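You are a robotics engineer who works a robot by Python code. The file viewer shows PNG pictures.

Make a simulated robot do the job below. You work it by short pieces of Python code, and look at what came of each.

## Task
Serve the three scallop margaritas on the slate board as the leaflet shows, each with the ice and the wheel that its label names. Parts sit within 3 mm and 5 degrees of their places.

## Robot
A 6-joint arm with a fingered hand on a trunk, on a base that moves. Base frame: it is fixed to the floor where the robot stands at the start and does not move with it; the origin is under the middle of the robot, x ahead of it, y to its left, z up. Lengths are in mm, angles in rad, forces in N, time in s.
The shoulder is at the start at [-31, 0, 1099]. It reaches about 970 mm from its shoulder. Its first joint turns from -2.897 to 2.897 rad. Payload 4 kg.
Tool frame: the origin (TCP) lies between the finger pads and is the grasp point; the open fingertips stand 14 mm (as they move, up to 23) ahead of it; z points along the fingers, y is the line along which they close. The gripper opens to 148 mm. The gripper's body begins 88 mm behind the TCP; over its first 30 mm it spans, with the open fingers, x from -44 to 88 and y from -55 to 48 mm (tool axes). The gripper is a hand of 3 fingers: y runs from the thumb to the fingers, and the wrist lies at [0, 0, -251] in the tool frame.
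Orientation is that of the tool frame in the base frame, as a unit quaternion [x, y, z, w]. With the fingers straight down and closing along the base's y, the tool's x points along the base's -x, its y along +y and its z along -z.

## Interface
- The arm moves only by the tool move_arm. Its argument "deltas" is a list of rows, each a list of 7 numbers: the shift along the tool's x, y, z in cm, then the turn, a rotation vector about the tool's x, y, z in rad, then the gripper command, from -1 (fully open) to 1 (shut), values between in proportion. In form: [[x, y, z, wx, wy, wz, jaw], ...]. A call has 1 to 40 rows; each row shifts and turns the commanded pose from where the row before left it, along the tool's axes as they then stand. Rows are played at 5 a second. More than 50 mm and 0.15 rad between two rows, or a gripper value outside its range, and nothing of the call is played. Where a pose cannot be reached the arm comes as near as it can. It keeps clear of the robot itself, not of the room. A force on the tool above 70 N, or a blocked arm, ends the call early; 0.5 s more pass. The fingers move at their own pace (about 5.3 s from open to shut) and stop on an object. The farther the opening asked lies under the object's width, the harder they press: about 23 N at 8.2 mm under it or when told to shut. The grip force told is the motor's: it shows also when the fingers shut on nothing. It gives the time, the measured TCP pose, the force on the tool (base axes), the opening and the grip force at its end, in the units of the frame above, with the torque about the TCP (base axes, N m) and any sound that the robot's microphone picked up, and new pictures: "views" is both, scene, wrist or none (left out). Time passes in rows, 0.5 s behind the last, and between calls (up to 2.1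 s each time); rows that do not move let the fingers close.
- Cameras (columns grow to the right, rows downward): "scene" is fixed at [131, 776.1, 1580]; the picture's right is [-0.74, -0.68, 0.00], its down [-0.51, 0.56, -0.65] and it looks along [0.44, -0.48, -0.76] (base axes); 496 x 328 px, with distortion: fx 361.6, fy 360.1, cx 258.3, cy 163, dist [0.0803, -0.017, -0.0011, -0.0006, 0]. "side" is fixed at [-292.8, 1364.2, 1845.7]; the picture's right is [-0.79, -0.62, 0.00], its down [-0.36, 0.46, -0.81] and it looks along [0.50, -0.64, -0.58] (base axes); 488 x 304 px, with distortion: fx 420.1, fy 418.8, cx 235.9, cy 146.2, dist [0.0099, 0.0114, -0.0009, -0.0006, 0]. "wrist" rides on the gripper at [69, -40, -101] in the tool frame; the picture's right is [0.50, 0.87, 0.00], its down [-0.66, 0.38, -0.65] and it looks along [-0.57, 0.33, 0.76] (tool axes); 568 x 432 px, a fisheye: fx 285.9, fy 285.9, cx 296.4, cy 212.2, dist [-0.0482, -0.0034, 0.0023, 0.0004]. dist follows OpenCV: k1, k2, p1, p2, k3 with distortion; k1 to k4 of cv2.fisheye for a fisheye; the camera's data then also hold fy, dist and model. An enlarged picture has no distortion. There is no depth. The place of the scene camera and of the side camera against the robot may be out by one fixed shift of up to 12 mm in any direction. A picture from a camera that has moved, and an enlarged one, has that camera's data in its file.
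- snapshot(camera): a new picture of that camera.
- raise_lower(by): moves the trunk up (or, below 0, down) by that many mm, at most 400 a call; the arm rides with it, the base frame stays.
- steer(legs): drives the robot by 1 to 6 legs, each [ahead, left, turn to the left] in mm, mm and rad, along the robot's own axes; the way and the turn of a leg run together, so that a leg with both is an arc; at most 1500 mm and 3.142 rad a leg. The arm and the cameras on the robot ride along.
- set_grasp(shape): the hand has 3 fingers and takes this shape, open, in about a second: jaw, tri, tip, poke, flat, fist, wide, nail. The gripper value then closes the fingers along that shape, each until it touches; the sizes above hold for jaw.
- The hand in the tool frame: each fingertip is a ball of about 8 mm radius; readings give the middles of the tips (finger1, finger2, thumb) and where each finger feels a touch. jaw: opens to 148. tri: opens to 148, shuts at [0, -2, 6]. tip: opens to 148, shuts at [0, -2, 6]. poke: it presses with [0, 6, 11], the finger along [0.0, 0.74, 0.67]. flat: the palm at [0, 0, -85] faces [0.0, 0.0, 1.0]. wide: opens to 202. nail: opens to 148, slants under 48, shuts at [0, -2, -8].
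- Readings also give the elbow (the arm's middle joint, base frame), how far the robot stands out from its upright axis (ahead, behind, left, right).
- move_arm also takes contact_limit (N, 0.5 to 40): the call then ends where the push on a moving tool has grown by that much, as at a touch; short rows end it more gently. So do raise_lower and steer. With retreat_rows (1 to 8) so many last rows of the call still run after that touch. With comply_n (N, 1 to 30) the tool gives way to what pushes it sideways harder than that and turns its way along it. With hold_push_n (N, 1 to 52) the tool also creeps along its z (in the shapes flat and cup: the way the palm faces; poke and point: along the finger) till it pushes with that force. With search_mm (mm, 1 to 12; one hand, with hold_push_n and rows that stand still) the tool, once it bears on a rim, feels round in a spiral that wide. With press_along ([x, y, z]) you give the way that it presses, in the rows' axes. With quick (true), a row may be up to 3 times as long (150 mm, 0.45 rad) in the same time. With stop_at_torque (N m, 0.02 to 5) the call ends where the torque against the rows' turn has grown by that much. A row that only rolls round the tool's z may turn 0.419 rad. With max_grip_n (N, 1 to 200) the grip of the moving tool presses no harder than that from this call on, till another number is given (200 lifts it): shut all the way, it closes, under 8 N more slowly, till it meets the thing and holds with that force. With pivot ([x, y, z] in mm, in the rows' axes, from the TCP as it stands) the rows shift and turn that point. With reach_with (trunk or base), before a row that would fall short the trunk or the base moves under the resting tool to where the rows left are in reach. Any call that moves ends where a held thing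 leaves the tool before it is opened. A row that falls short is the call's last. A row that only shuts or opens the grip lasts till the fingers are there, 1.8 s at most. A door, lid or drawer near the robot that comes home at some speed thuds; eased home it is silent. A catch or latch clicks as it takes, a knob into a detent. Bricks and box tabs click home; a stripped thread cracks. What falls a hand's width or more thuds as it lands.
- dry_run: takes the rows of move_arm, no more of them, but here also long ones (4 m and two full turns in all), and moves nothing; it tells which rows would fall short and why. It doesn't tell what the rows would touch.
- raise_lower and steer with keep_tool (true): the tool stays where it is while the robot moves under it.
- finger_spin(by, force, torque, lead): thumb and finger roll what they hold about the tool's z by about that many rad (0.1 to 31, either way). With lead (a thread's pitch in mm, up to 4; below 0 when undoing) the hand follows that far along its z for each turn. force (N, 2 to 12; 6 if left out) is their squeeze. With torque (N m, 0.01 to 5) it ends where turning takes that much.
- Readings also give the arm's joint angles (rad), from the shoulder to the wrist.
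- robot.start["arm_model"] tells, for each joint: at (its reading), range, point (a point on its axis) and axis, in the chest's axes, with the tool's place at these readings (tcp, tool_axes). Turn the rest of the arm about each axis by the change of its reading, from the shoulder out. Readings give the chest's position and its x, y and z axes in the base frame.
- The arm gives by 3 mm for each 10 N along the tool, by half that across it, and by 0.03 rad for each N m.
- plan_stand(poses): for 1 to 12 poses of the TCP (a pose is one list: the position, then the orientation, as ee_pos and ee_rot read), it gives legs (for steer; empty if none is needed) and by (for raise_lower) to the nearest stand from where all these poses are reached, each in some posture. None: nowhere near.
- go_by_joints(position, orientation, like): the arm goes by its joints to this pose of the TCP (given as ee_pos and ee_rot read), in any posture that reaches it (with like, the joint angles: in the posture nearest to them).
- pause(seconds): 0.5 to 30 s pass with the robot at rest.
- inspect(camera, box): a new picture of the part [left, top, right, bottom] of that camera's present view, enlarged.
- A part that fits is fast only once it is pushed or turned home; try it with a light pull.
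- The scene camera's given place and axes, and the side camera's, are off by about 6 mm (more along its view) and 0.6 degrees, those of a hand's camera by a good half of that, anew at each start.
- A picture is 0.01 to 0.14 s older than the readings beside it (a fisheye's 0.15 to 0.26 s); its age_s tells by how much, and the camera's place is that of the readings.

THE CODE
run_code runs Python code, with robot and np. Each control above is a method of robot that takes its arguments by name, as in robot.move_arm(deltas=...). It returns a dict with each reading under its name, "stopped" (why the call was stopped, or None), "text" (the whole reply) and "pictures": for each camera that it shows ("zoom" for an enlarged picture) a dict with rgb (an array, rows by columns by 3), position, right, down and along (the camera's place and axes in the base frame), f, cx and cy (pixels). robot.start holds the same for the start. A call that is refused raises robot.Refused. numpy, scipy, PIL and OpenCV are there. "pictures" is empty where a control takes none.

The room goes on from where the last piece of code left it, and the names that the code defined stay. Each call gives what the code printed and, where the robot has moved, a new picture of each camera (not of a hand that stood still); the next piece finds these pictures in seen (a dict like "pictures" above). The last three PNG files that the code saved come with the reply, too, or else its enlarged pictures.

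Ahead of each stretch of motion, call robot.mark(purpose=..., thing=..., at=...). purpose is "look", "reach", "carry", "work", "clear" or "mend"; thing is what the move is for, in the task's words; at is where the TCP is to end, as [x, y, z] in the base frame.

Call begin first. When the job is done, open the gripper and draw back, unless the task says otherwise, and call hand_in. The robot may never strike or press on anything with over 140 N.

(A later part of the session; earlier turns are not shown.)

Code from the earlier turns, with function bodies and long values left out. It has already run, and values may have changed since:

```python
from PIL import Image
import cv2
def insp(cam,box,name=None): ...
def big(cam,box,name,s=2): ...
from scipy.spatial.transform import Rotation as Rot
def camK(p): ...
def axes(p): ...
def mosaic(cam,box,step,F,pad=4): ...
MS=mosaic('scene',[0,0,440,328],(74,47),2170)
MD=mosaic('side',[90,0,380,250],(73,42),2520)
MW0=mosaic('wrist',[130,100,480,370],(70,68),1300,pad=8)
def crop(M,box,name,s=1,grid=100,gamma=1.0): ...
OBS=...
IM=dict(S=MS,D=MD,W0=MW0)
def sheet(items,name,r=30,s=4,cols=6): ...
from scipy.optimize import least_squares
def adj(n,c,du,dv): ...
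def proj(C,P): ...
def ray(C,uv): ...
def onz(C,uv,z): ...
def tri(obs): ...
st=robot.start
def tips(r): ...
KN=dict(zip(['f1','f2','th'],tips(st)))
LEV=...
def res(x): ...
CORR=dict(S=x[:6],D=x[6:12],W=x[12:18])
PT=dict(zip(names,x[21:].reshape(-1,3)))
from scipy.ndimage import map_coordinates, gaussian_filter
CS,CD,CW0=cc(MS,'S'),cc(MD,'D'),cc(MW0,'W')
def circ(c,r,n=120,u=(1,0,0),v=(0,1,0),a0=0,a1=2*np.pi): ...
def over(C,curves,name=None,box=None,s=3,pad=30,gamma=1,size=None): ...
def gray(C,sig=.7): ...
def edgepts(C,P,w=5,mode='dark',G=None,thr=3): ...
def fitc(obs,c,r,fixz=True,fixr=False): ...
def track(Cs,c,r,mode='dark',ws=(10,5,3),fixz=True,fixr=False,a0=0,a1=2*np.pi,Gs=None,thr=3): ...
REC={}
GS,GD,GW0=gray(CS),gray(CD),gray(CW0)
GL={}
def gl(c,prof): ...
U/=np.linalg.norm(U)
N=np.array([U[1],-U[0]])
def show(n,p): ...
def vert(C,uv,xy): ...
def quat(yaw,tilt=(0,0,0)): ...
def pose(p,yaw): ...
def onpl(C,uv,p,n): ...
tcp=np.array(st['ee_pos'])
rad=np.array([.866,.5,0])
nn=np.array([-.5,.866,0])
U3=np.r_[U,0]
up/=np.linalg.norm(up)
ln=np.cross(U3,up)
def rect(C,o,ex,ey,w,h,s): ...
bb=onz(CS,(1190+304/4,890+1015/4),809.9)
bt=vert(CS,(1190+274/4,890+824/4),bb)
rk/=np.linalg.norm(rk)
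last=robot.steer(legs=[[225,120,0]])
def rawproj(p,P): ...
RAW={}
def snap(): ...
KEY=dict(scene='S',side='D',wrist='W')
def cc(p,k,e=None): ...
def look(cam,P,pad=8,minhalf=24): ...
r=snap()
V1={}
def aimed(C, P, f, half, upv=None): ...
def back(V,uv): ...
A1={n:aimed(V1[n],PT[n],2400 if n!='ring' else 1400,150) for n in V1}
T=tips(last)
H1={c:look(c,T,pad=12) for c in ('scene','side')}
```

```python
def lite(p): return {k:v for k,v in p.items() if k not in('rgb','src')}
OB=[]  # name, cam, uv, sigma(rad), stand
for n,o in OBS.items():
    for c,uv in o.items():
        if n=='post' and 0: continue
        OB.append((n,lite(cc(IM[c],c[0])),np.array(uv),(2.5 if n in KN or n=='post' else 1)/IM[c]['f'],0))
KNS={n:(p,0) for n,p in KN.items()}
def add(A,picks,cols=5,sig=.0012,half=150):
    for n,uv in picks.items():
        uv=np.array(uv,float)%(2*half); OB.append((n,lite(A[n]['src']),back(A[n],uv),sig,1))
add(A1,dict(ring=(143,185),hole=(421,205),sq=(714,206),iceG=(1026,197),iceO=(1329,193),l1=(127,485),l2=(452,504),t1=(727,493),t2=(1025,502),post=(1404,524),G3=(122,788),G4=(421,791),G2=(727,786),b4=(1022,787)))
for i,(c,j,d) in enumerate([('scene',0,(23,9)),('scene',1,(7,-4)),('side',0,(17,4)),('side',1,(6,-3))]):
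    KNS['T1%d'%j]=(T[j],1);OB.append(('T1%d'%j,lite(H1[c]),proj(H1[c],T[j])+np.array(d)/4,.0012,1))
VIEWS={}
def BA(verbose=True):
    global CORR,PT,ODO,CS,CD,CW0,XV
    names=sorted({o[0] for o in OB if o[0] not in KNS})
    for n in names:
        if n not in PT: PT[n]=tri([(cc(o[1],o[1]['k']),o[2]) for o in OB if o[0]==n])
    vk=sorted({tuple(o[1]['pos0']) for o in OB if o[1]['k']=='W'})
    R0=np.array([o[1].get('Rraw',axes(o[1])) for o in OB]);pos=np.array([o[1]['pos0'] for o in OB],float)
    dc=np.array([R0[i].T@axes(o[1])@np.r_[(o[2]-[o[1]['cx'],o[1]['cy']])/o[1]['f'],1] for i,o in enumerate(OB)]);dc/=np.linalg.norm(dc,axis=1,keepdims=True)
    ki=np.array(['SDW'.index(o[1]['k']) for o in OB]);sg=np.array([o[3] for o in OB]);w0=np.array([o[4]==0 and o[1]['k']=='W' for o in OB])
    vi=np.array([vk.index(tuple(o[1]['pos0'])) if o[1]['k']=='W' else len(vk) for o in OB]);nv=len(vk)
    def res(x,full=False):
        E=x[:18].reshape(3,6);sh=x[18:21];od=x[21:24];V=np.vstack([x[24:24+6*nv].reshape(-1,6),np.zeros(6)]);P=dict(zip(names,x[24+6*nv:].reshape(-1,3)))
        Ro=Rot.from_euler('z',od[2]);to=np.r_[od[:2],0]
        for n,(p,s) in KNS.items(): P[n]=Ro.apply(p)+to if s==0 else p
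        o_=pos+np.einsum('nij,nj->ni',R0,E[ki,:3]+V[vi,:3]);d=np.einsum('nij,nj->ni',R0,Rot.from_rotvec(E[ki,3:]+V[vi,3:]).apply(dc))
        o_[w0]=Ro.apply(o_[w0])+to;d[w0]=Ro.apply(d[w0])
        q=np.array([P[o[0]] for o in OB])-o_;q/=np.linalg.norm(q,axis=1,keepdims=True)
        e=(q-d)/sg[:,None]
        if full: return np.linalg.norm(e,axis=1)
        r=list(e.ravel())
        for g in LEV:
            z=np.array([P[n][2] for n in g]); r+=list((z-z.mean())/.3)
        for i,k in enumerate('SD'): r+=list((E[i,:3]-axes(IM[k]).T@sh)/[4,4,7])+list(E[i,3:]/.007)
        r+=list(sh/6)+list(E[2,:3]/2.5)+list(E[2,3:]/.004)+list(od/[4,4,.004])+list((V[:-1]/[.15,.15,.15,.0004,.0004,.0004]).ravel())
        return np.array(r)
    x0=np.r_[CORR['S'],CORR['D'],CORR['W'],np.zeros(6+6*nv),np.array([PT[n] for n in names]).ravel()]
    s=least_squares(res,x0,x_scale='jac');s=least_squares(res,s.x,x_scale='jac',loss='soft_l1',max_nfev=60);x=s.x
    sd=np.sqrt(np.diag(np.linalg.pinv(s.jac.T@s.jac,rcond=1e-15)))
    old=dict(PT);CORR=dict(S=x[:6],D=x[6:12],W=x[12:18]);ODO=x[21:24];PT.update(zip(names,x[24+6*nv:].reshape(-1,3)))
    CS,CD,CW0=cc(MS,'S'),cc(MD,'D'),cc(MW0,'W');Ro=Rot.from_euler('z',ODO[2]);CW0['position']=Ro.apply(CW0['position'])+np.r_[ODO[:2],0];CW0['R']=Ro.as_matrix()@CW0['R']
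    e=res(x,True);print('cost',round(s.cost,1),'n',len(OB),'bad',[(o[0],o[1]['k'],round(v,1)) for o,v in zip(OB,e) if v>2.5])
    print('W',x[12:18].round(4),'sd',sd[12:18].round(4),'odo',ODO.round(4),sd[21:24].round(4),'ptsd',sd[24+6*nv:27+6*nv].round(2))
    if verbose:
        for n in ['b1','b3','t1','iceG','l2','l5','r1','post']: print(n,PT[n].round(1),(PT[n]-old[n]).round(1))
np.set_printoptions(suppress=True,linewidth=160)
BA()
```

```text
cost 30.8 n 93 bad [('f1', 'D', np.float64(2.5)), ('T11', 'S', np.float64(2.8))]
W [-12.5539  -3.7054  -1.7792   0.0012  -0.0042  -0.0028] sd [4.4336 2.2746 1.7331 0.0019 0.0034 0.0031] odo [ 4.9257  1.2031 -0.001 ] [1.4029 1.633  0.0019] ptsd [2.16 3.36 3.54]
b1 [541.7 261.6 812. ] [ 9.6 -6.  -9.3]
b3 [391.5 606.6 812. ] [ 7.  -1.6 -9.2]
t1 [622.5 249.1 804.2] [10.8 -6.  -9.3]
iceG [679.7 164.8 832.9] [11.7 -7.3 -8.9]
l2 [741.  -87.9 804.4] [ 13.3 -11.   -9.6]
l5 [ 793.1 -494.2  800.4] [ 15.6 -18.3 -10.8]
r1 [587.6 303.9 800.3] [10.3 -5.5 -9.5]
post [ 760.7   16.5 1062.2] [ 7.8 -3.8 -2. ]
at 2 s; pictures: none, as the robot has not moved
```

```python
CORR['W']=np.zeros(6)
FT=[look('wrist',T[i],minhalf=60) for i in range(3)]
AF=[aimed(FT[i],T[i],1500,250,upv=(0,0,1)) for i in range(3)]
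ims=[]
for i in range(3):
    a=AF[i]['rgb'].copy();d=np.linalg.norm(T[i]-AF[i]['position']);print(d,1500/d);a=(255*(a/255.)**.7).astype(np.uint8)
    cv2.circle(a,(250,250),int(8*1500/d),(0,255,255),1);cv2.circle(a,(250,250),2,(0,255,255),-1)
    for dz in(10,20): cv2.circle(a,tuple(int(v) for v in proj(AF[i],T[i]+[0,0,dz])),2,(255,255,0),-1)
    ims.append(a)
Image.fromarray(np.hstack(ims)).save('a.png')
for r_ in (st,last):
    p=r_['pictures'].get('wrist',RAW['wrist']);Rt=Rot.from_quat(r_['ee_rot']);print(Rt.inv().apply(p['position']-np.array(r_['ee_pos'])),Rt.inv().apply(axes(p).T).round(4))
```

```text
132.38749281648637 11.330375461368382
192.59288103200115 7.788449873963725
133.56428221649512 11.230547382185915
[ 69.6 -39.  -99.2] [[ 0.4996  0.8662  0.0007]
 [-0.6559  0.3789 -0.6529]
 [-0.5658  0.3258  0.7574]]
[ 68.37764937 -38.86350821 -99.88585884] [[ 0.4989  0.8666 -0.0004]
 [-0.6561  0.3774 -0.6536]
 [-0.5663  0.3264  0.7568]]
at 2 s; pictures: a.png
```

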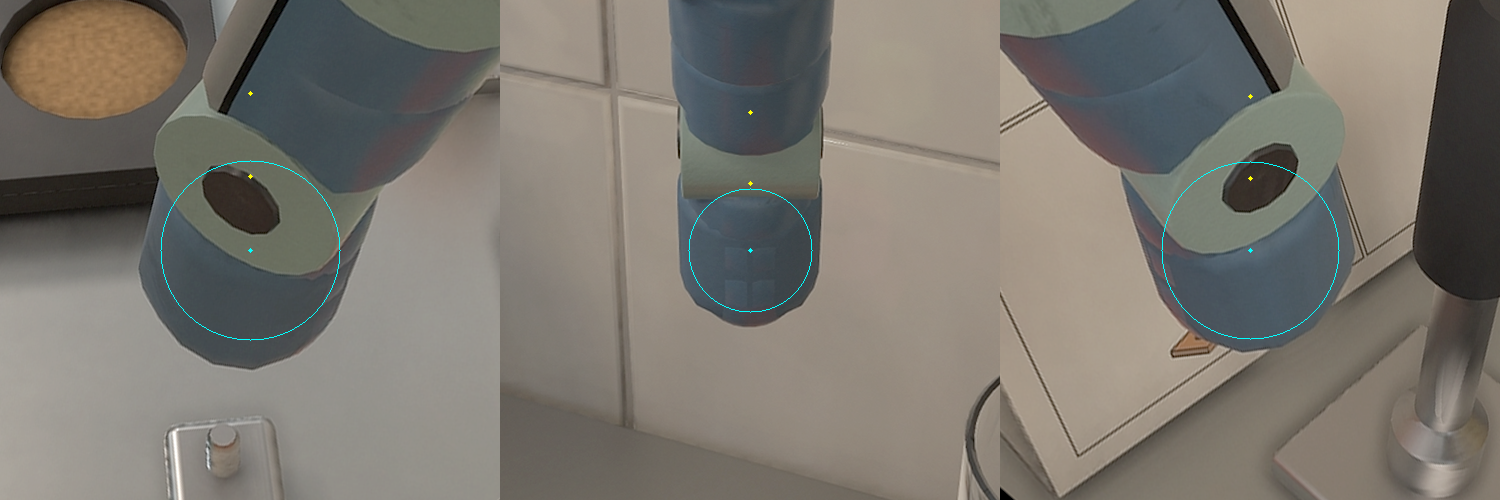

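```python
Tn=np.array(last['ee_pos'])+Rot.from_quat(last['ee_rot']).apply([[70.8,41.1,5.8],[-71,41,6],[0,-81.8,6.3]])
for i,uv in enumerate([(250,264),(250,255),(250,249)]):
    KNS['TW%d'%i]=(Tn[i],1);OB.append(('TW%d'%i,lite(FT[i]),back(AF[i],np.array(uv,float)),.007,1))
BA();print(CORR)
for n in ['hole','sq','iceG','iceO','t1','t2','l1','l2','b1','r1']: print(n,PT[n].round(1))
print(np.linalg.norm(PT['b1']-PT['b2']),np.linalg.norm(PT['b3']-PT['b4']),np.linalg.norm(PT['b1']-PT['b4']),np.linalg.norm(PT['t1']-PT['t2']))
```

```text
cost 38.3 n 96 bad [('f1', 'S', np.float64(2.9)), ('T10', 'S', np.float64(3.0)), ('T11', 'S', np.float64(4.3))]
W [-0.2671  0.8577 -3.0403  0.0004 -0.0035 -0.0037] sd [0.9199 0.7207 1.1789 0.0018 0.0032 0.0031] odo [ 8.0682  2.8021 -0.0013] [1.5222 1.6503 0.002 ] ptsd [1.72 2.11 1.84]
b1 [537.8 269.5 821. ] [-3.8  7.9  9.1]
b3 [389.5 609.7 821. ] [-2.   3.1  9. ]
t1 [617.5 257.3 813.3] [-5.   8.2  9.2]
iceG [674.  174.2 841.6] [-5.7  9.4  8.7]
l2 [734.6 -74.7 813.6] [-6.4 13.2  9.2]
l5 [ 785.6 -474.3  810. ] [-7.5 19.9  9.7]
r1 [583.  311.3 809.6] [-4.5  7.4  9.2]
post [ 754.2   28.3 1067.3] [-6.5 11.7  5.2]
{'S': array([-7.48688875, -3.68254196,  4.41916463, -0.00452663, -0.00028195,  0.00644934]), 'D': array([-1.80100247, -5.56900554, 16.97197121,  0.00070378, -0.00933363,  0.00230981]), 'W': array([-0.26712409,  0.85769867, -3.040286  ,  0.00042286, -0.00348992, -0.00369223])}
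hole [587.2 130.3 835.9]
sq [498.3 118.  835.7]
iceG [674.  174.2 841.6]
iceO [694.7 246.5 841.7]
t1 [617.5 257.3 813.3]
t2 [635.8 127.1 813.2]
l1 [678.7 323.9 814. ]
l2 [734.6 -74.7 813.6]
b1 [537.8 269.5 821. ]
r1 [583.  311.3 809.6]
357.7947952904501 358.24539503353526 98.60132989688768 131.51442454712253
at 2 s; pictures: none, as the robot has not moved
```

```python
def Rq(yaw_deg,tilt=(0,0,0)): return Rot.from_quat(quat(np.radians(yaw_deg),tilt))
def gval(gap): return float(np.clip(1-gap/74.,-1,1))
GRIP=-1.0
def rounded(pts,rad):
    pts=[np.array(p,float) for p in pts];out=[pts[0]];marks=[0]
    rad=[rad]*len(pts) if np.isscalar(rad) else [0]+list(rad)
    for i in range(1,len(pts)-1):
        a,b,c=pts[i-1],pts[i],pts[i+1];la,lc=np.linalg.norm(a-b),np.linalg.norm(c-b)
        ra=min(rad[i],la*(1 if i==1 else .5));rc=min(rad[i],lc*(1 if i==len(pts)-2 else .5))
        p0=b+(a-b)/la*ra;p2=b+(c-b)/lc*rc
        for k,t in enumerate(np.linspace(0,1,21)):
            out.append((1-t)**2*p0+2*t*(1-t)*b+t*t*p2)
            if k==10: marks.append(len(out)-1)
    out.append(pts[-1]);marks.append(len(out)-1);out=np.array(out)
    s=np.r_[0,np.cumsum(np.linalg.norm(np.diff(out,axis=0),axis=1)+1e-9)];return out,s,s[marks]
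def plan(wps,R1=None,gap=None,v=40,rad=45,rspan=(0,1),gspan=(0,1),acc=12,vend=5,p0=None,R0=None,wmax=.12):
    p0=np.array(last['ee_pos']) if p0 is None else np.array(p0);R0=Rot.from_quat(last['ee_rot']) if R0 is None else R0
    R1=R0 if R1 is None else R1
    rv=(R1*R0.inv()).as_rotvec() if isinstance(R1,Rot) else np.array(R1)
    P,s,mk=rounded([p0]+list(wps),rad);L=s[-1]
    def fr(x,sp): return float(np.clip((x/L-sp[0])/(sp[1]-sp[0]),0,1))
    def sm(t): return .5*t+.5*t*t*(3-2*t)
    g=np.linspace(0,L,800);dr=np.abs(np.gradient([sm(fr(x,rspan)) for x in g],g))*np.linalg.norm(rv)
    vm=np.minimum(v,wmax/np.maximum(dr,1e-9));vm[0]=min(vm[0],5);vm[-1]=min(vm[-1],vend);ds=g[1]
    for i in range(1,800): vm[i]=min(vm[i],np.sqrt(vm[i-1]**2+2*acc*ds))
    for i in range(798,-1,-1): vm[i]=min(vm[i],np.sqrt(vm[i+1]**2+2*acc*ds))
    t=np.r_[0,np.cumsum(ds/((vm[1:]+vm[:-1])/2))];n=max(1,int(np.ceil(t[-1])));ss=np.interp(np.linspace(0,t[-1],n+1)[1:],t,g)
    g1=GRIP if gap is None else gval(gap);rows=[];poses=[];pp,Rp=p0,R0
    for x in ss:
        p=np.array([np.interp(x,s,P[:,k]) for k in range(3)]);R=Rot.from_rotvec(rv*sm(fr(x,rspan)))*R0
        rows.append([*map(float,Rp.inv().apply(p-pp)/10),*map(float,(Rp.inv()*R).as_rotvec()),float(GRIP+(g1-GRIP)*fr(x,gspan))]);poses.append((p,R));pp,Rp=p,R
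    return rows,poses
LOG=[]
def status(r):
    R=Rot.from_quat(r['ee_rot']);e=(R*Rot.from_quat([0,1,0,0]).inv()).as_euler('zyx',degrees=True)
    print('t',r['t'],'pos',r['ee_pos'],'yaw,ty,tx',e.round(2),'F',r['contact_force'],'M',r['moment'],'gap',r['finger_gap'],'gf',r['gripper_force'],'stop',r['stopped'])
    print('  tips',r['fingertips'],'q',r['joint angles'],'chest',r['chest position'])
    known=('t:','ee_','contact_f','moment','finger_gap','gripper_f','shape','fingertips','joint a','elbow','trunk t','robot x','stands','chest')
    ex=[l for l in r['text'].splitlines() if not l.startswith(known)]
    if ex: print('  ',ex)
def run(rows,**kw):
    global last,GRIP
    last=robot.move_arm(deltas=rows,**kw);GRIP=rows[-1][6];LOG.append(last);status(last);return last
def go(wps,R1=None,gap=None,kw={},**k):
    rows,poses=plan(wps,R1,gap,**k);print('rows',len(rows));return run(rows,**kw)
print([tuple(V1[n]['pos0']) for n in list(V1)[:3]],RAW['wrist']['position'])
robot.mark(purpose='reach',thing='glass by the lime press lever',at=[693,-248,895])
go([[693,-248,1035],[693,-248,940]],Rq(2),gap=120,rad=40,gspan=(0,.8))
r=snap();print(RAW['wrist']['position'])
```

```text
[(np.float64(552.5), np.float64(-9.9), np.float64(1147.1)), (np.float64(552.5), np.float64(-9.9), np.float64(1147.1)), (np.float64(552.5), np.float64(-9.9), np.float64(1147.1))] [ 552.5   -9.9 1147.1]
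rows 12
t 4.4 pos [691.7, -248.0, 939.3] yaw,ty,tx [ 1.72  0.23 -0.  ] F [0.3, -0.2, -0.3] M [0.02, 0.0, 0.0] gap 117.1 gf 0.0 stop None
  tips [[58.1, 34.6, 5.7], [-57.7, 33.9, 6.0], [-0.8, -68.8, 6.1]] q [0.658, 0.693, 0.0, 1.274, 0.105, 1.058, -2.304] chest [166.4, 119.3, 1104.2]
   ["joints allow a turn about the tool's z of: [5.236, -0.698]"]
[ 623.5 -290.1 1041.2]
at 4 s; pictures: scene, wrist, side
```

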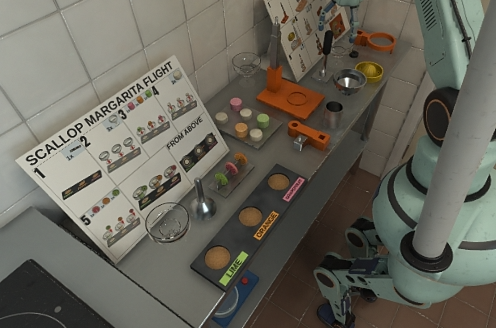

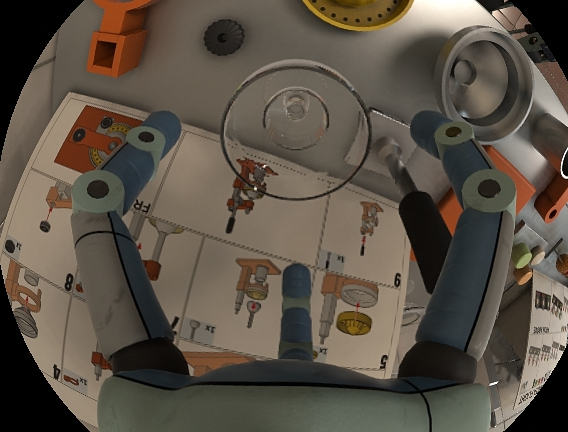

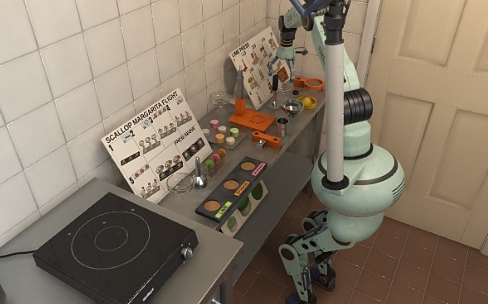

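```python
c0=np.array([694,-247,891.]);WC=look('wrist',np.vstack([circ(c0,48),circ([694,-247,805],30)]))
def freefit(C,c,r,ws=(14,8,5),mode='dark',sig=1.2,**k):
    return track([C],np.array(c,float),r,mode,ws,fixz=False,fixr=True,Gs=[gray(C,sig)],**k)
c,r_,e=freefit(WC,c0,45.56,ws=(25,12,6,4));print(c,e)
cs,rs,e=track([CS,CD],c0,45.6,Gs=[GS,GD]);print(cs,rs)
over(WC,[circ(c,45.56,60),circ(c-[0,0,30],21,40),circ(c-[0,0,85],28,40)],'a.png',box=[0,0,568,568],s=2)
def aims(ns,f=2400,mh=40):
    A={}
    for n in ns:
        try: A[n]=aimed(look('wrist',PT[n],minhalf=mh),PT[n],f if n not in('ring','cup') else 1400,150)
        except Exception as ex: print(n,ex)
    return A
A2=aims(['l2','l4','l5','hole','iceG','iceO','cup','t1'])
sheet([(n,A2[n],(150,150)) for n in A2],'b.png',r=150,s=1,cols=4)
T=tips(last);H2={c_:look(c_,np.vstack([T,T+[0,0,110]]),pad=8) for c_ in ('scene','side')}
Image.fromarray(np.hstack([over(H2[c_],[T,T+[0,0,100]],size=700) for c_ in H2])).save('c.png')
```

```text
[ 689.37336161 -250.63686144  885.61295723] 0.07374536605837534
[ 694.79217026 -245.75815929  891.        ] 45.51586534109787
at 4 s; pictures: a.png, b.png, c.png
```

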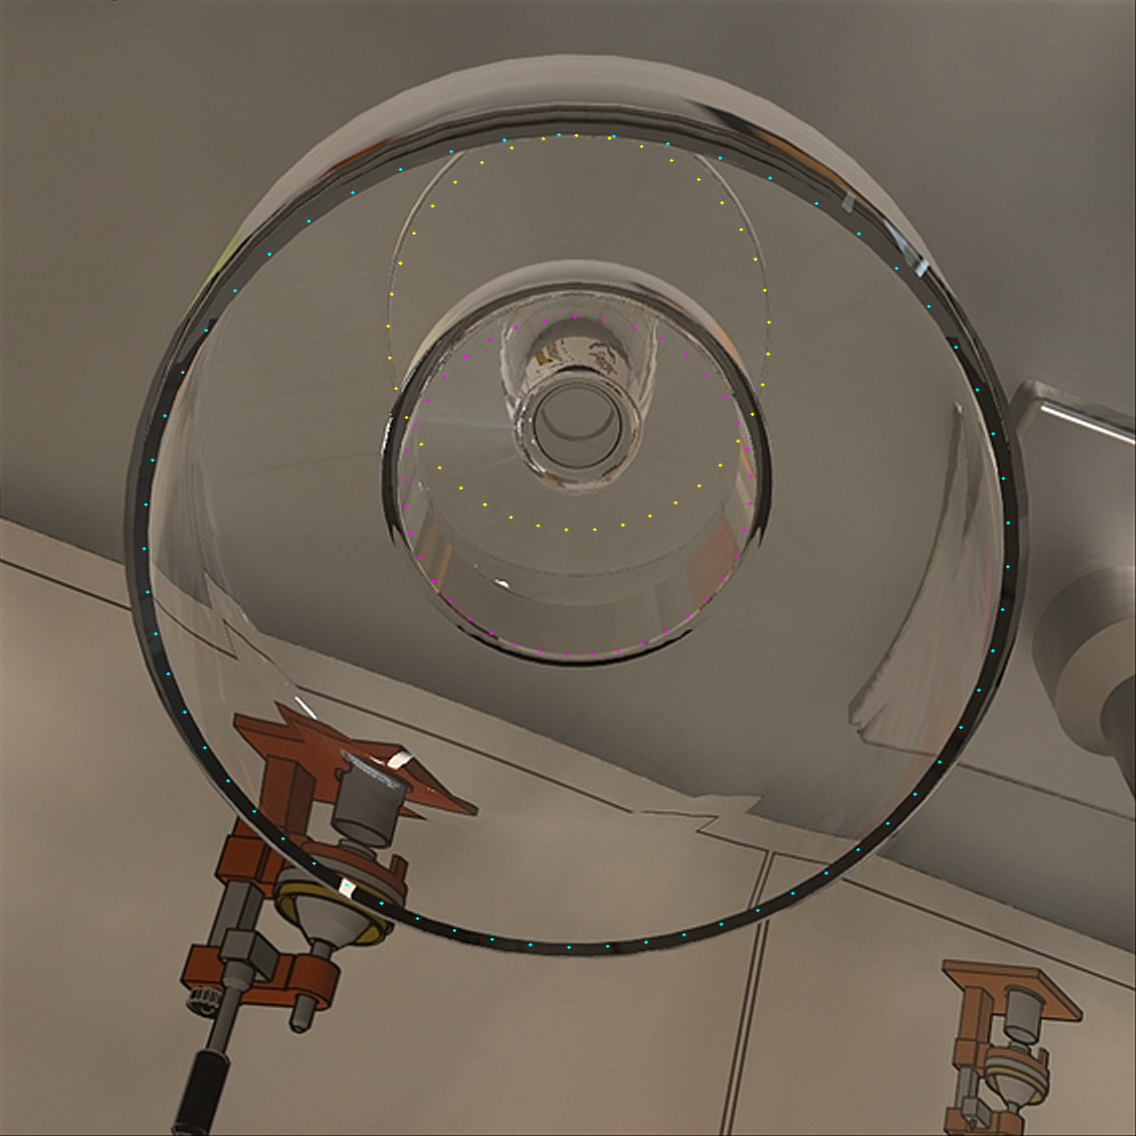

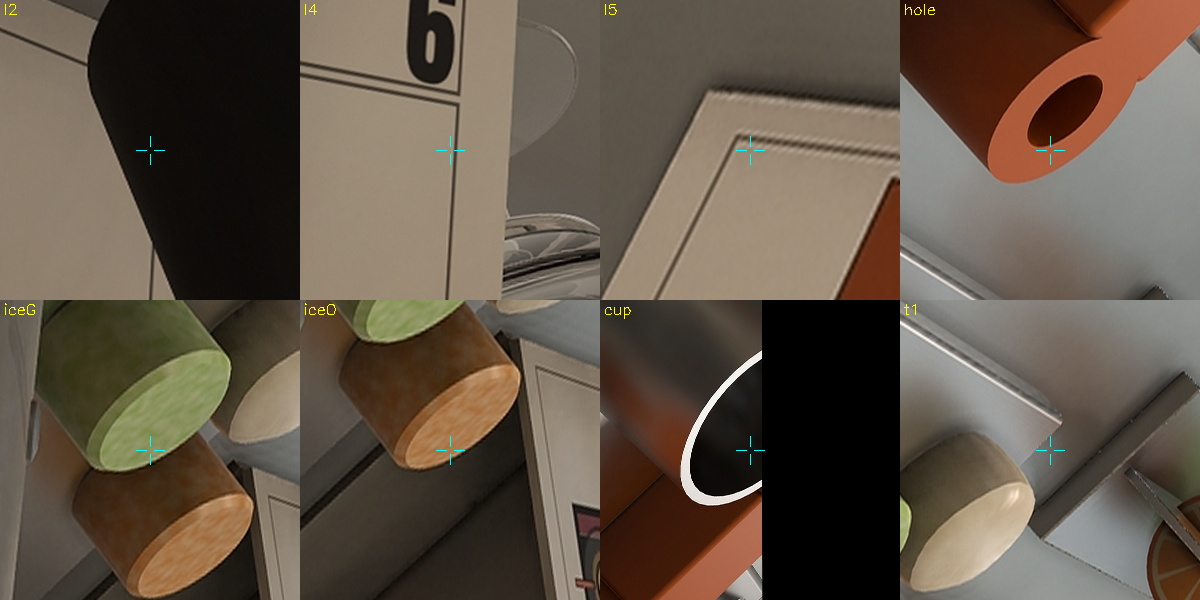

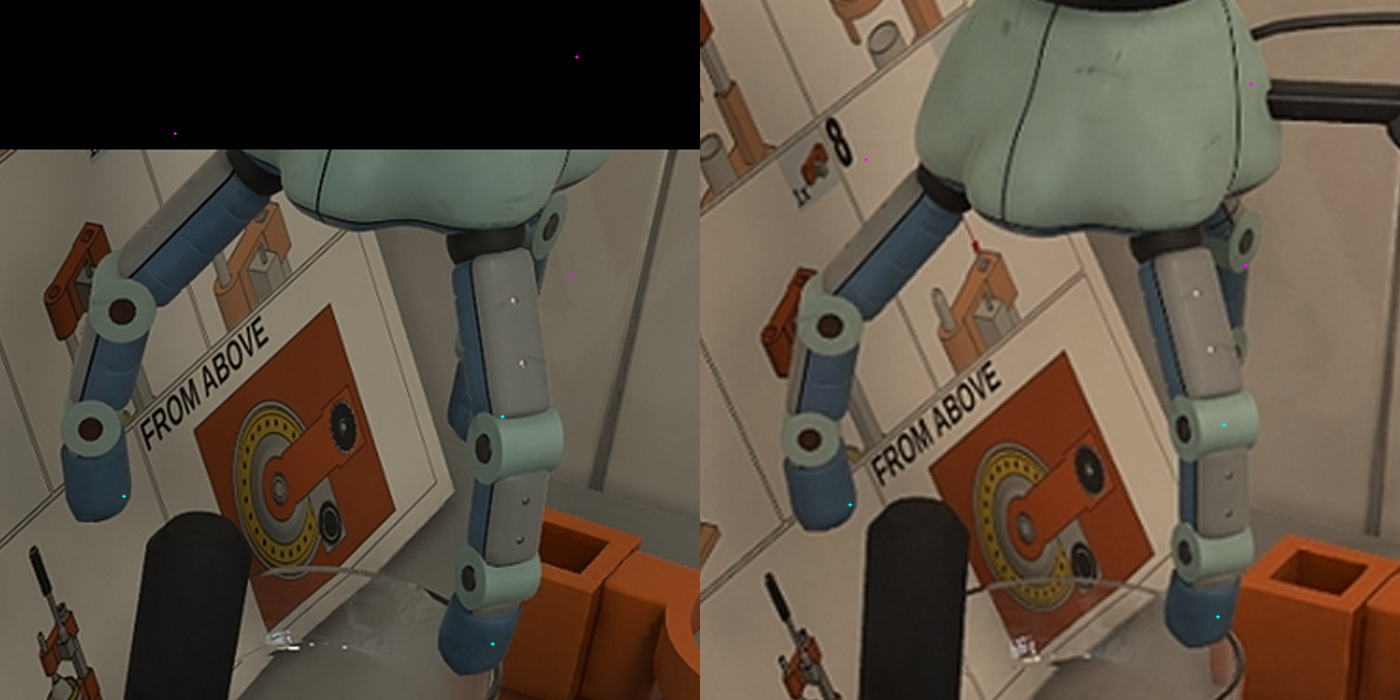

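```python
import inspect as pyinspect
OB[:]=[o for o in OB if not o[0].startswith('T1')]
for i,o in enumerate(OB):
    if o[0].startswith('TW'): o[1]['pos0']=o[1]['pos0']+1e-6
FREE={tuple(V1['ring']['pos0'])}
def BA(verbose=True):
    global CORR,PT,ODO,CS,CD,CW0,XV
    names=sorted({o[0] for o in OB if o[0] not in KNS})
    for n in names:
        if n not in PT: PT[n]=tri([(cc(o[1],o[1]['k']),o[2]) for o in OB if o[0]==n])
    vk=sorted({tuple(o[1]['pos0']) for o in OB if o[1]['k']=='W'})
    R0=np.array([o[1].get('Rraw',axes(o[1])) for o in OB]);pos=np.array([o[1]['pos0'] for o in OB],float)
    dc=np.array([R0[i].T@axes(o[1])@np.r_[(o[2]-[o[1]['cx'],o[1]['cy']])/o[1]['f'],1] for i,o in enumerate(OB)]);dc/=np.linalg.norm(dc,axis=1,keepdims=True)
    ki=np.array(['SDW'.index(o[1]['k']) for o in OB]);sg=np.array([o[3] for o in OB]);w0=np.array([o[4]==0 and o[1]['k']=='W' for o in OB])
    vi=np.array([vk.index(tuple(o[1]['pos0'])) if o[1]['k']=='W' else len(vk) for o in OB]);nv=len(vk)
    vs=np.array([np.array([.4,.4,.4,.001,.001,.001])*(25 if k in FREE else 1) for k in vk]);wt=np.ones(len(OB))
    def res(x,full=False):
        E=x[:18].reshape(3,6);sh=x[18:21];od=x[21:24];V=np.vstack([x[24:24+6*nv].reshape(-1,6),np.zeros(6)]);P=dict(zip(names,x[24+6*nv:].reshape(-1,3)))
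        Ro=Rot.from_euler('z',od[2]);to=np.r_[od[:2],0]
        for n,(p,s) in KNS.items(): P[n]=Ro.apply(p)+to if s==0 else p
        o_=pos+np.einsum('nij,nj->ni',R0,E[ki,:3]+V[vi,:3]);d=np.einsum('nij,nj->ni',R0,Rot.from_rotvec(E[ki,3:]+V[vi,3:]).apply(dc))
        o_[w0]=Ro.apply(o_[w0])+to;d[w0]=Ro.apply(d[w0])
        q=np.array([P[o[0]] for o in OB])-o_;q/=np.linalg.norm(q,axis=1,keepdims=True)
        e=(q-d)/sg[:,None]
        if full: return np.linalg.norm(e,axis=1)
        r=list((e*wt[:,None]).ravel())
        for g in LEV:
            z=np.array([P[n][2] for n in g]); r+=list((z-z.mean())/.3)
        for i,k in enumerate('SD'): r+=list((E[i,:3]-axes(IM[k]).T@sh)/[4,4,7])+list(E[i,3:]/.007)
        r+=list(sh/6)+list(E[2,:3]/2.5)+list(E[2,3:]/.004)+list(od/[3,3,.004])+list((V[:-1]/vs).ravel())
        return np.array(r)
    x=np.r_[CORR['S'],CORR['D'],CORR['W'],np.zeros(6+6*nv),np.array([PT[n] for n in names]).ravel()]
    for it in range(3):
        s=least_squares(res,x,x_scale='jac');x=s.x;e=res(x,True);wt[:]=1/np.sqrt(1+(e/2.5)**2)
    sd=np.sqrt(np.diag(np.linalg.pinv(s.jac.T@s.jac,rcond=1e-15)))
    old=dict(PT);CORR=dict(S=x[:6],D=x[6:12],W=x[12:18]);ODO=x[21:24];PT.update(zip(names,x[24+6*nv:].reshape(-1,3)));XV=dict(zip(vk,x[24:24+6*nv].reshape(-1,6)))
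    CS,CD=cc(MS,'S'),cc(MD,'D');CW0=cc(MW0,'W',CORR['W']+XV[tuple(MW0['position'])]);Ro=Rot.from_euler('z',ODO[2]);CW0['position']=Ro.apply(CW0['position'])+np.r_[ODO[:2],0];CW0['R']=Ro.as_matrix()@CW0['R']
    print('cost',round(s.cost,1),'n',len(OB),'bad',[(o[0],o[1]['k'],round(float(v),1)) for o,v in zip(OB,e) if v>2.5])
    print('W',x[12:18].round(4),'sd',sd[12:18].round(4),'odo',ODO.round(4),sd[21:24].round(4),'ptsd',sd[24+6*nv:27+6*nv].round(2))
    if verbose:
        for k in vk: print('  view',np.round(k),XV[k].round(4))
        for n in ['b1','b3','t1','iceG','l2','l5','r1','post']: print(n,PT[n].round(1),(PT[n]-old[n]).round(1))
add(A2,dict(l4=(460,98),l5=(706,94),hole=(1065,111),iceG=(164,411),iceO=(462,418),t1=(1061,421)))
def unover(C,curves,size,uv,pad=30):
    al=np.vstack([proj(C,c) for c in curves]);lo,hi=al.min(0)-pad,al.max(0)+pad;m=(hi-lo).max();return (lo+hi)/2-m/2+np.array(uv)*m/size
Ta=T.copy()
for c_,j,uv in [('scene',1,(98,491)),('scene',0,(474,642)),('side',1,(123,501)),('side',0,(500,616))]:
    KNS['T2%d'%j]=(T[j],1);OB.append(('T2%d'%j,lite(H2[c_]),unover(H2[c_],[T,T+[0,0,100]],700,uv),.0012,1))
BA()
WC=cc(WC,'W',CORR['W']+XV[tuple(WC['pos0'])])
cs,rs,e=track([CS,CD],np.array([689,-248,PT['b1'][2]+70]),45.6,Gs=[GS,GD]);print(cs,rs)
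c,r_,e=freefit(WC,c,45.56,ws=(12,6,4));print(c,e)
G_=gray(WC,1)
for rr,mode in [(47,'up'),(44.5,'down')]:
    c1,r1,e=track([WC],np.array([*onz(WC,proj(WC,c),cs[2])]),rr,mode,(6,4,3),Gs=[G_],a0=-1.2,a1=2.3);print(c1,r1,e)
```

```text
cost 25.1 n 102 bad []
W [-0.5519  1.8597 -1.951   0.0016 -0.0018 -0.0006] sd [0.8237 0.7632 0.8469 0.0025 0.0023 0.0022] odo [ 0.6106 -1.5487 -0.0001] [1.1999 1.6655 0.002 ] ptsd [1.72 2.17 1.4 ]
  view [ 322. -131. 1148.] [-0.1849  0.0862  0.023   0.0003 -0.0004 -0.0002]
  view [ 552.  -10. 1147.] [ 1.9078 -5.7132 -5.1792  0.0017 -0.0045 -0.0025]
  view [ 553.  -10. 1147.] [ 0.1833 -0.2718  0.0415  0.0002  0.0002  0.    ]
  view [ 624. -290. 1041.] [-0.0157  0.2424 -0.1062 -0.0005  0.0001  0.0001]
b1 [531.9 268.1 819.4] [-5.9 -1.4 -1.6]
b3 [383.6 610.2 819.5] [-5.9  0.5 -1.6]
t1 [611.9 255.7 811.5] [-5.6 -1.5 -1.8]
iceG [668.4 172.2 839.6] [-5.6 -2.  -2. ]
l2 [728.7 -77.9 811.7] [-5.9 -3.2 -1.9]
l5 [ 780.8 -482.5  806.5] [-4.8 -8.1 -3.5]
r1 [577.3 310.1 807.8] [-5.7 -1.2 -1.7]
post [ 749.6   26.1 1066.4] [-4.7 -2.1 -0.9]
[ 689.26070238 -250.29087084  889.43840345] 45.74592258899419
[ 690.53915709 -249.71596841  885.62984435] 0.07728496896937287
[ 688.39906312 -250.99888578  889.43840345] 46.42266759031455 0.14792107084396378
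[ 688.78080696 -250.77274279  889.43840345] 43.99290165645272 0.0028697663341290536
at 4 s; pictures: none, as the robot has not moved
```

```python
ZT=803.5
def still(g,n=1): return [[0,0,0,0,0,0,float(g)] for _ in range(n)]
rows,_=plan([[689.3,-250.3,884.5]],gap=110,v=25,acc=8,vend=3)
rows+=still(gval(78),2)
run(rows,max_grip_n=10);r=snap()
```

```text
t 6.8 pos [688.4, -251.3, 884.7] yaw,ty,tx [ 1.72  0.23 -0.12] F [0.5, -0.1, 0.4] M [0.01, -0.04, -0.01] gap 90.4 gf 10.0 stop None
  tips [[44.6, 25.3, 6.0], [-45.0, 24.5, 6.9], [0.2, -55.4, 6.4]] q [0.656, 0.764, 0.0, 1.306, 0.112, 0.953, -2.314] chest [166.4, 119.3, 1104.1]
   ['mean force: [-0.15, 0.3, -0.09]', 'touch: [[40.0, 21.3, 6.1], [-39.8, 22.6, 6.0], [-0.9, -49.8, 5.8]]', "joints allow a turn about the tool's z of: [5.236, -0.698]"]
at 7 s; pictures: scene, wrist, side
```

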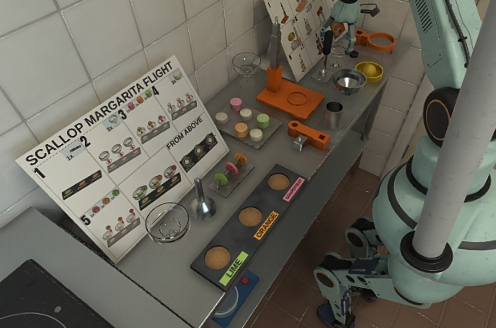

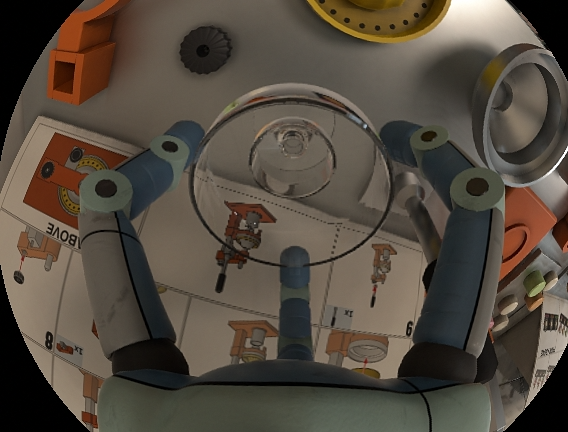

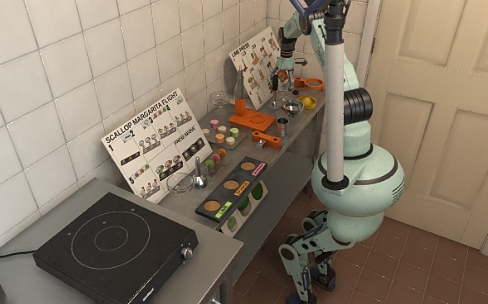

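```python
MOUNT_P=np.array([69.2,-39.5,-100.3]);MOUNT_R=axes(dict(right=[.5,.866,0],down=[-.656,.3788,-.6529],along=[-.5655,.3265,.7574]))
def hand():
    p=RAW['wrist'];R=axes(p)@MOUNT_R.T;return np.array(p['position'])-R@MOUNT_P,Rot.from_matrix(R)
def eul(R): return (R*Rot.from_quat([0,1,0,0]).inv()).as_euler('zyx',degrees=True).round(2)
hp,hR=hand();print(hp,eul(hR))
def rimfit(C,c,R=None,r=46.5,mode='up',ws=(14,8,4,3),fixz=False):
    return track([C],np.array(c,float),r,mode,ws,fixz=fixz,fixr=not fixz,Gs=[gray(C,1)],thr=6)
c0=np.array([689,-252,889.4]);WG=look('wrist',np.vstack([circ(c0,48)]),pad=14)
c,r_,e=rimfit(WG,c0,ws=(20,10,5,3));print(c,e,'in tool',hR.inv().apply(c-hp))
c2,r_,e=rimfit(WG,c,r=44,mode='down',ws=(5,3,3));print(c2,e)
over(WG,[circ(c,46.5,60),circ(c-[0,0,30],20,40),circ(c-[0,0,85],28,40)],'a.png',box=[0,0,568,568],s=2)
REF=dict(hp=hp,hR=hR,c=c,W=WG)
ZB=PT['b1'][2]
def cork(C):
    a=gaussian_filter(C['rgb'].astype(np.float32),(.7,.7,0));return a[...,0]-a[...,2]
KS=cork(CS)
for n,uv in [('L',(1262,1541)),('O',(1460,1296)),('G',(1628,1086))]:
    c=onz(CS,uv,ZB);a=np.arctan2(*(CS['position']-c)[[1,0]])
    c1,r1,e=track([CS],c,29,'down',(6,4,3),Gs=[KS],a0=a-1.3,a1=a+1.3);print(n,c1.round(2),round(r1,2),round(e,2))
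    for rr in (29,):
        c1,r1,e=track([CS],c,rr,'down',(6,4,3),fixr=True,Gs=[KS],a0=a-1.3,a1=a+1.3);print('   ',c1.round(2));REC[n]=c1
```

```text
[ 689.71764157 -252.20402851  885.80317412] [1.72 0.09 0.02]
[ 689.56198658 -255.30446952  890.52641551] 0.17120025786207194 in tool [ 0.25645581 -3.09258531 -4.72399394]
[ 689.47485655 -255.36527491  890.85970332] 0.08757272688052353
L [451.89 569.72 819.44] 29.01 0.1
    [451.88 569.72 819.44]
O [470.02 440.8  819.44] 29.06 0.11
    [469.96 440.86 819.44]
G [487.86 312.3  819.44] 28.85 0.12
    [487.96 312.15 819.44]
at 7 s; pictures: a.png
```

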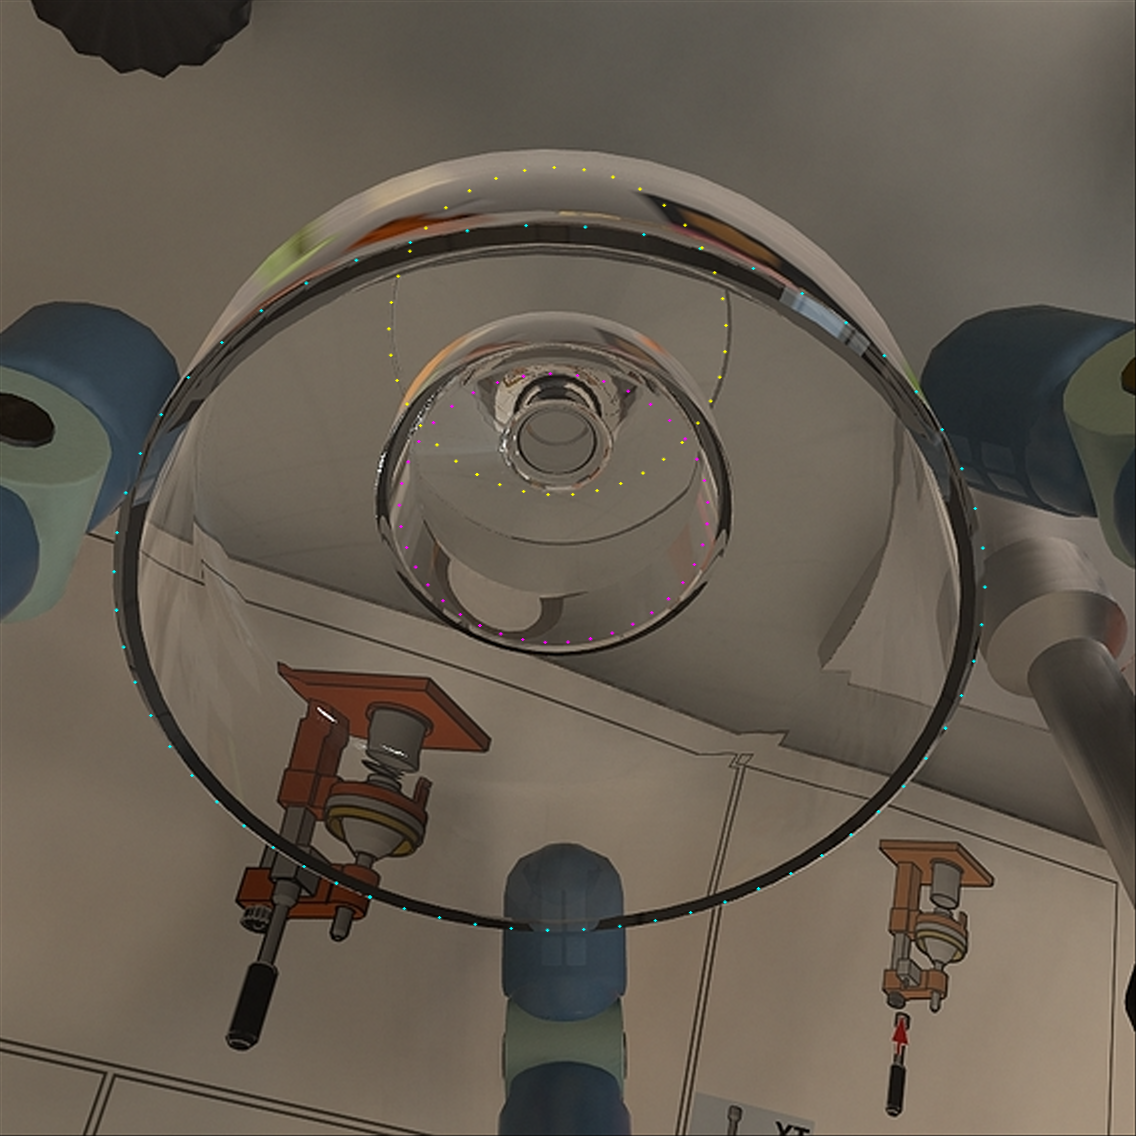

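```python
tgt=REC['O'][:2]+[0,3]
robot.mark(purpose='carry',thing='glass to the ORANGE place on the slate board',at=[float(tgt[0]),float(tgt[1]),895.])
go([[686,-252,975],[555,-215,985],[*tgt,975],[*tgt,915]],rad=[50,70,50],v=45)
r=snap();hp,hR=hand();print(hp,eul(hR))
c0=hp+hR.apply([.25,-3.1,-4.7]);WG=look('wrist',np.vstack([circ(c0,48)]),pad=14)
c,r_,e=rimfit(WG,c0,ws=(20,10,5,3));print(c,e,'in tool',hR.inv().apply(c-hp))
over(WG,[circ(c,46.5,60),circ(c-[0,0,30],20,40),circ(c-[0,0,85],28,40),circ(REC['O'],29,40)],'a.png',box=[0,0,568,568],s=2)
A3=aims(['L1','L2','L3','L4','G1','G2','G3','G4','b1','b2','r1','r2','l1','l3','t1'])
sheet([(n,A3[n],(150,150)) for n in A3],'b.png',r=150,s=1,cols=5)
cur=[circ(c,45.5,40),circ(c-[0,0,85],28,30),circ(REC['O'],29,30),tips(last)]
H3={c_:look(c_,np.vstack(cur),pad=5) for c_ in ('scene','side')}
Image.fromarray(np.hstack([over(H3[c_],cur,size=800) for c_ in H3])).save('c.png')
```

```text
rows 23
t 11.8 pos [465.2, 443.2, 916.5] yaw,ty,tx [2.18 0.12 0.11] F [-0.2, 0.0, -1.0] M [0.0, -0.03, -0.02] gap 90.1 gf 10.2 stop None
  tips [[44.7, 23.2, 6.1], [-43.9, 23.0, 5.8], [0.4, -57.7, 5.4]] q [-0.895, 0.326, 0.0, 2.093, -0.197, 0.637, -0.557] chest [166.5, 119.4, 1104.2]
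   ['touch: [[40.1, 21.3, 5.3], [-38.8, 21.0, 6.5], [-0.4, -51.9, 6.3]]', "joints allow a turn about the tool's z of: [3.491, -2.443]"]
[466.65126041 440.80175809 915.08411987] [2.25 0.14 0.07]
[465.99478111 438.49823688 920.43620421] 0.2077005083992418 in tool [ 0.75919734 -2.26917952 -5.35316967]
at 12 s; pictures: scene, wrist, side, a.png, b.png, c.png
```

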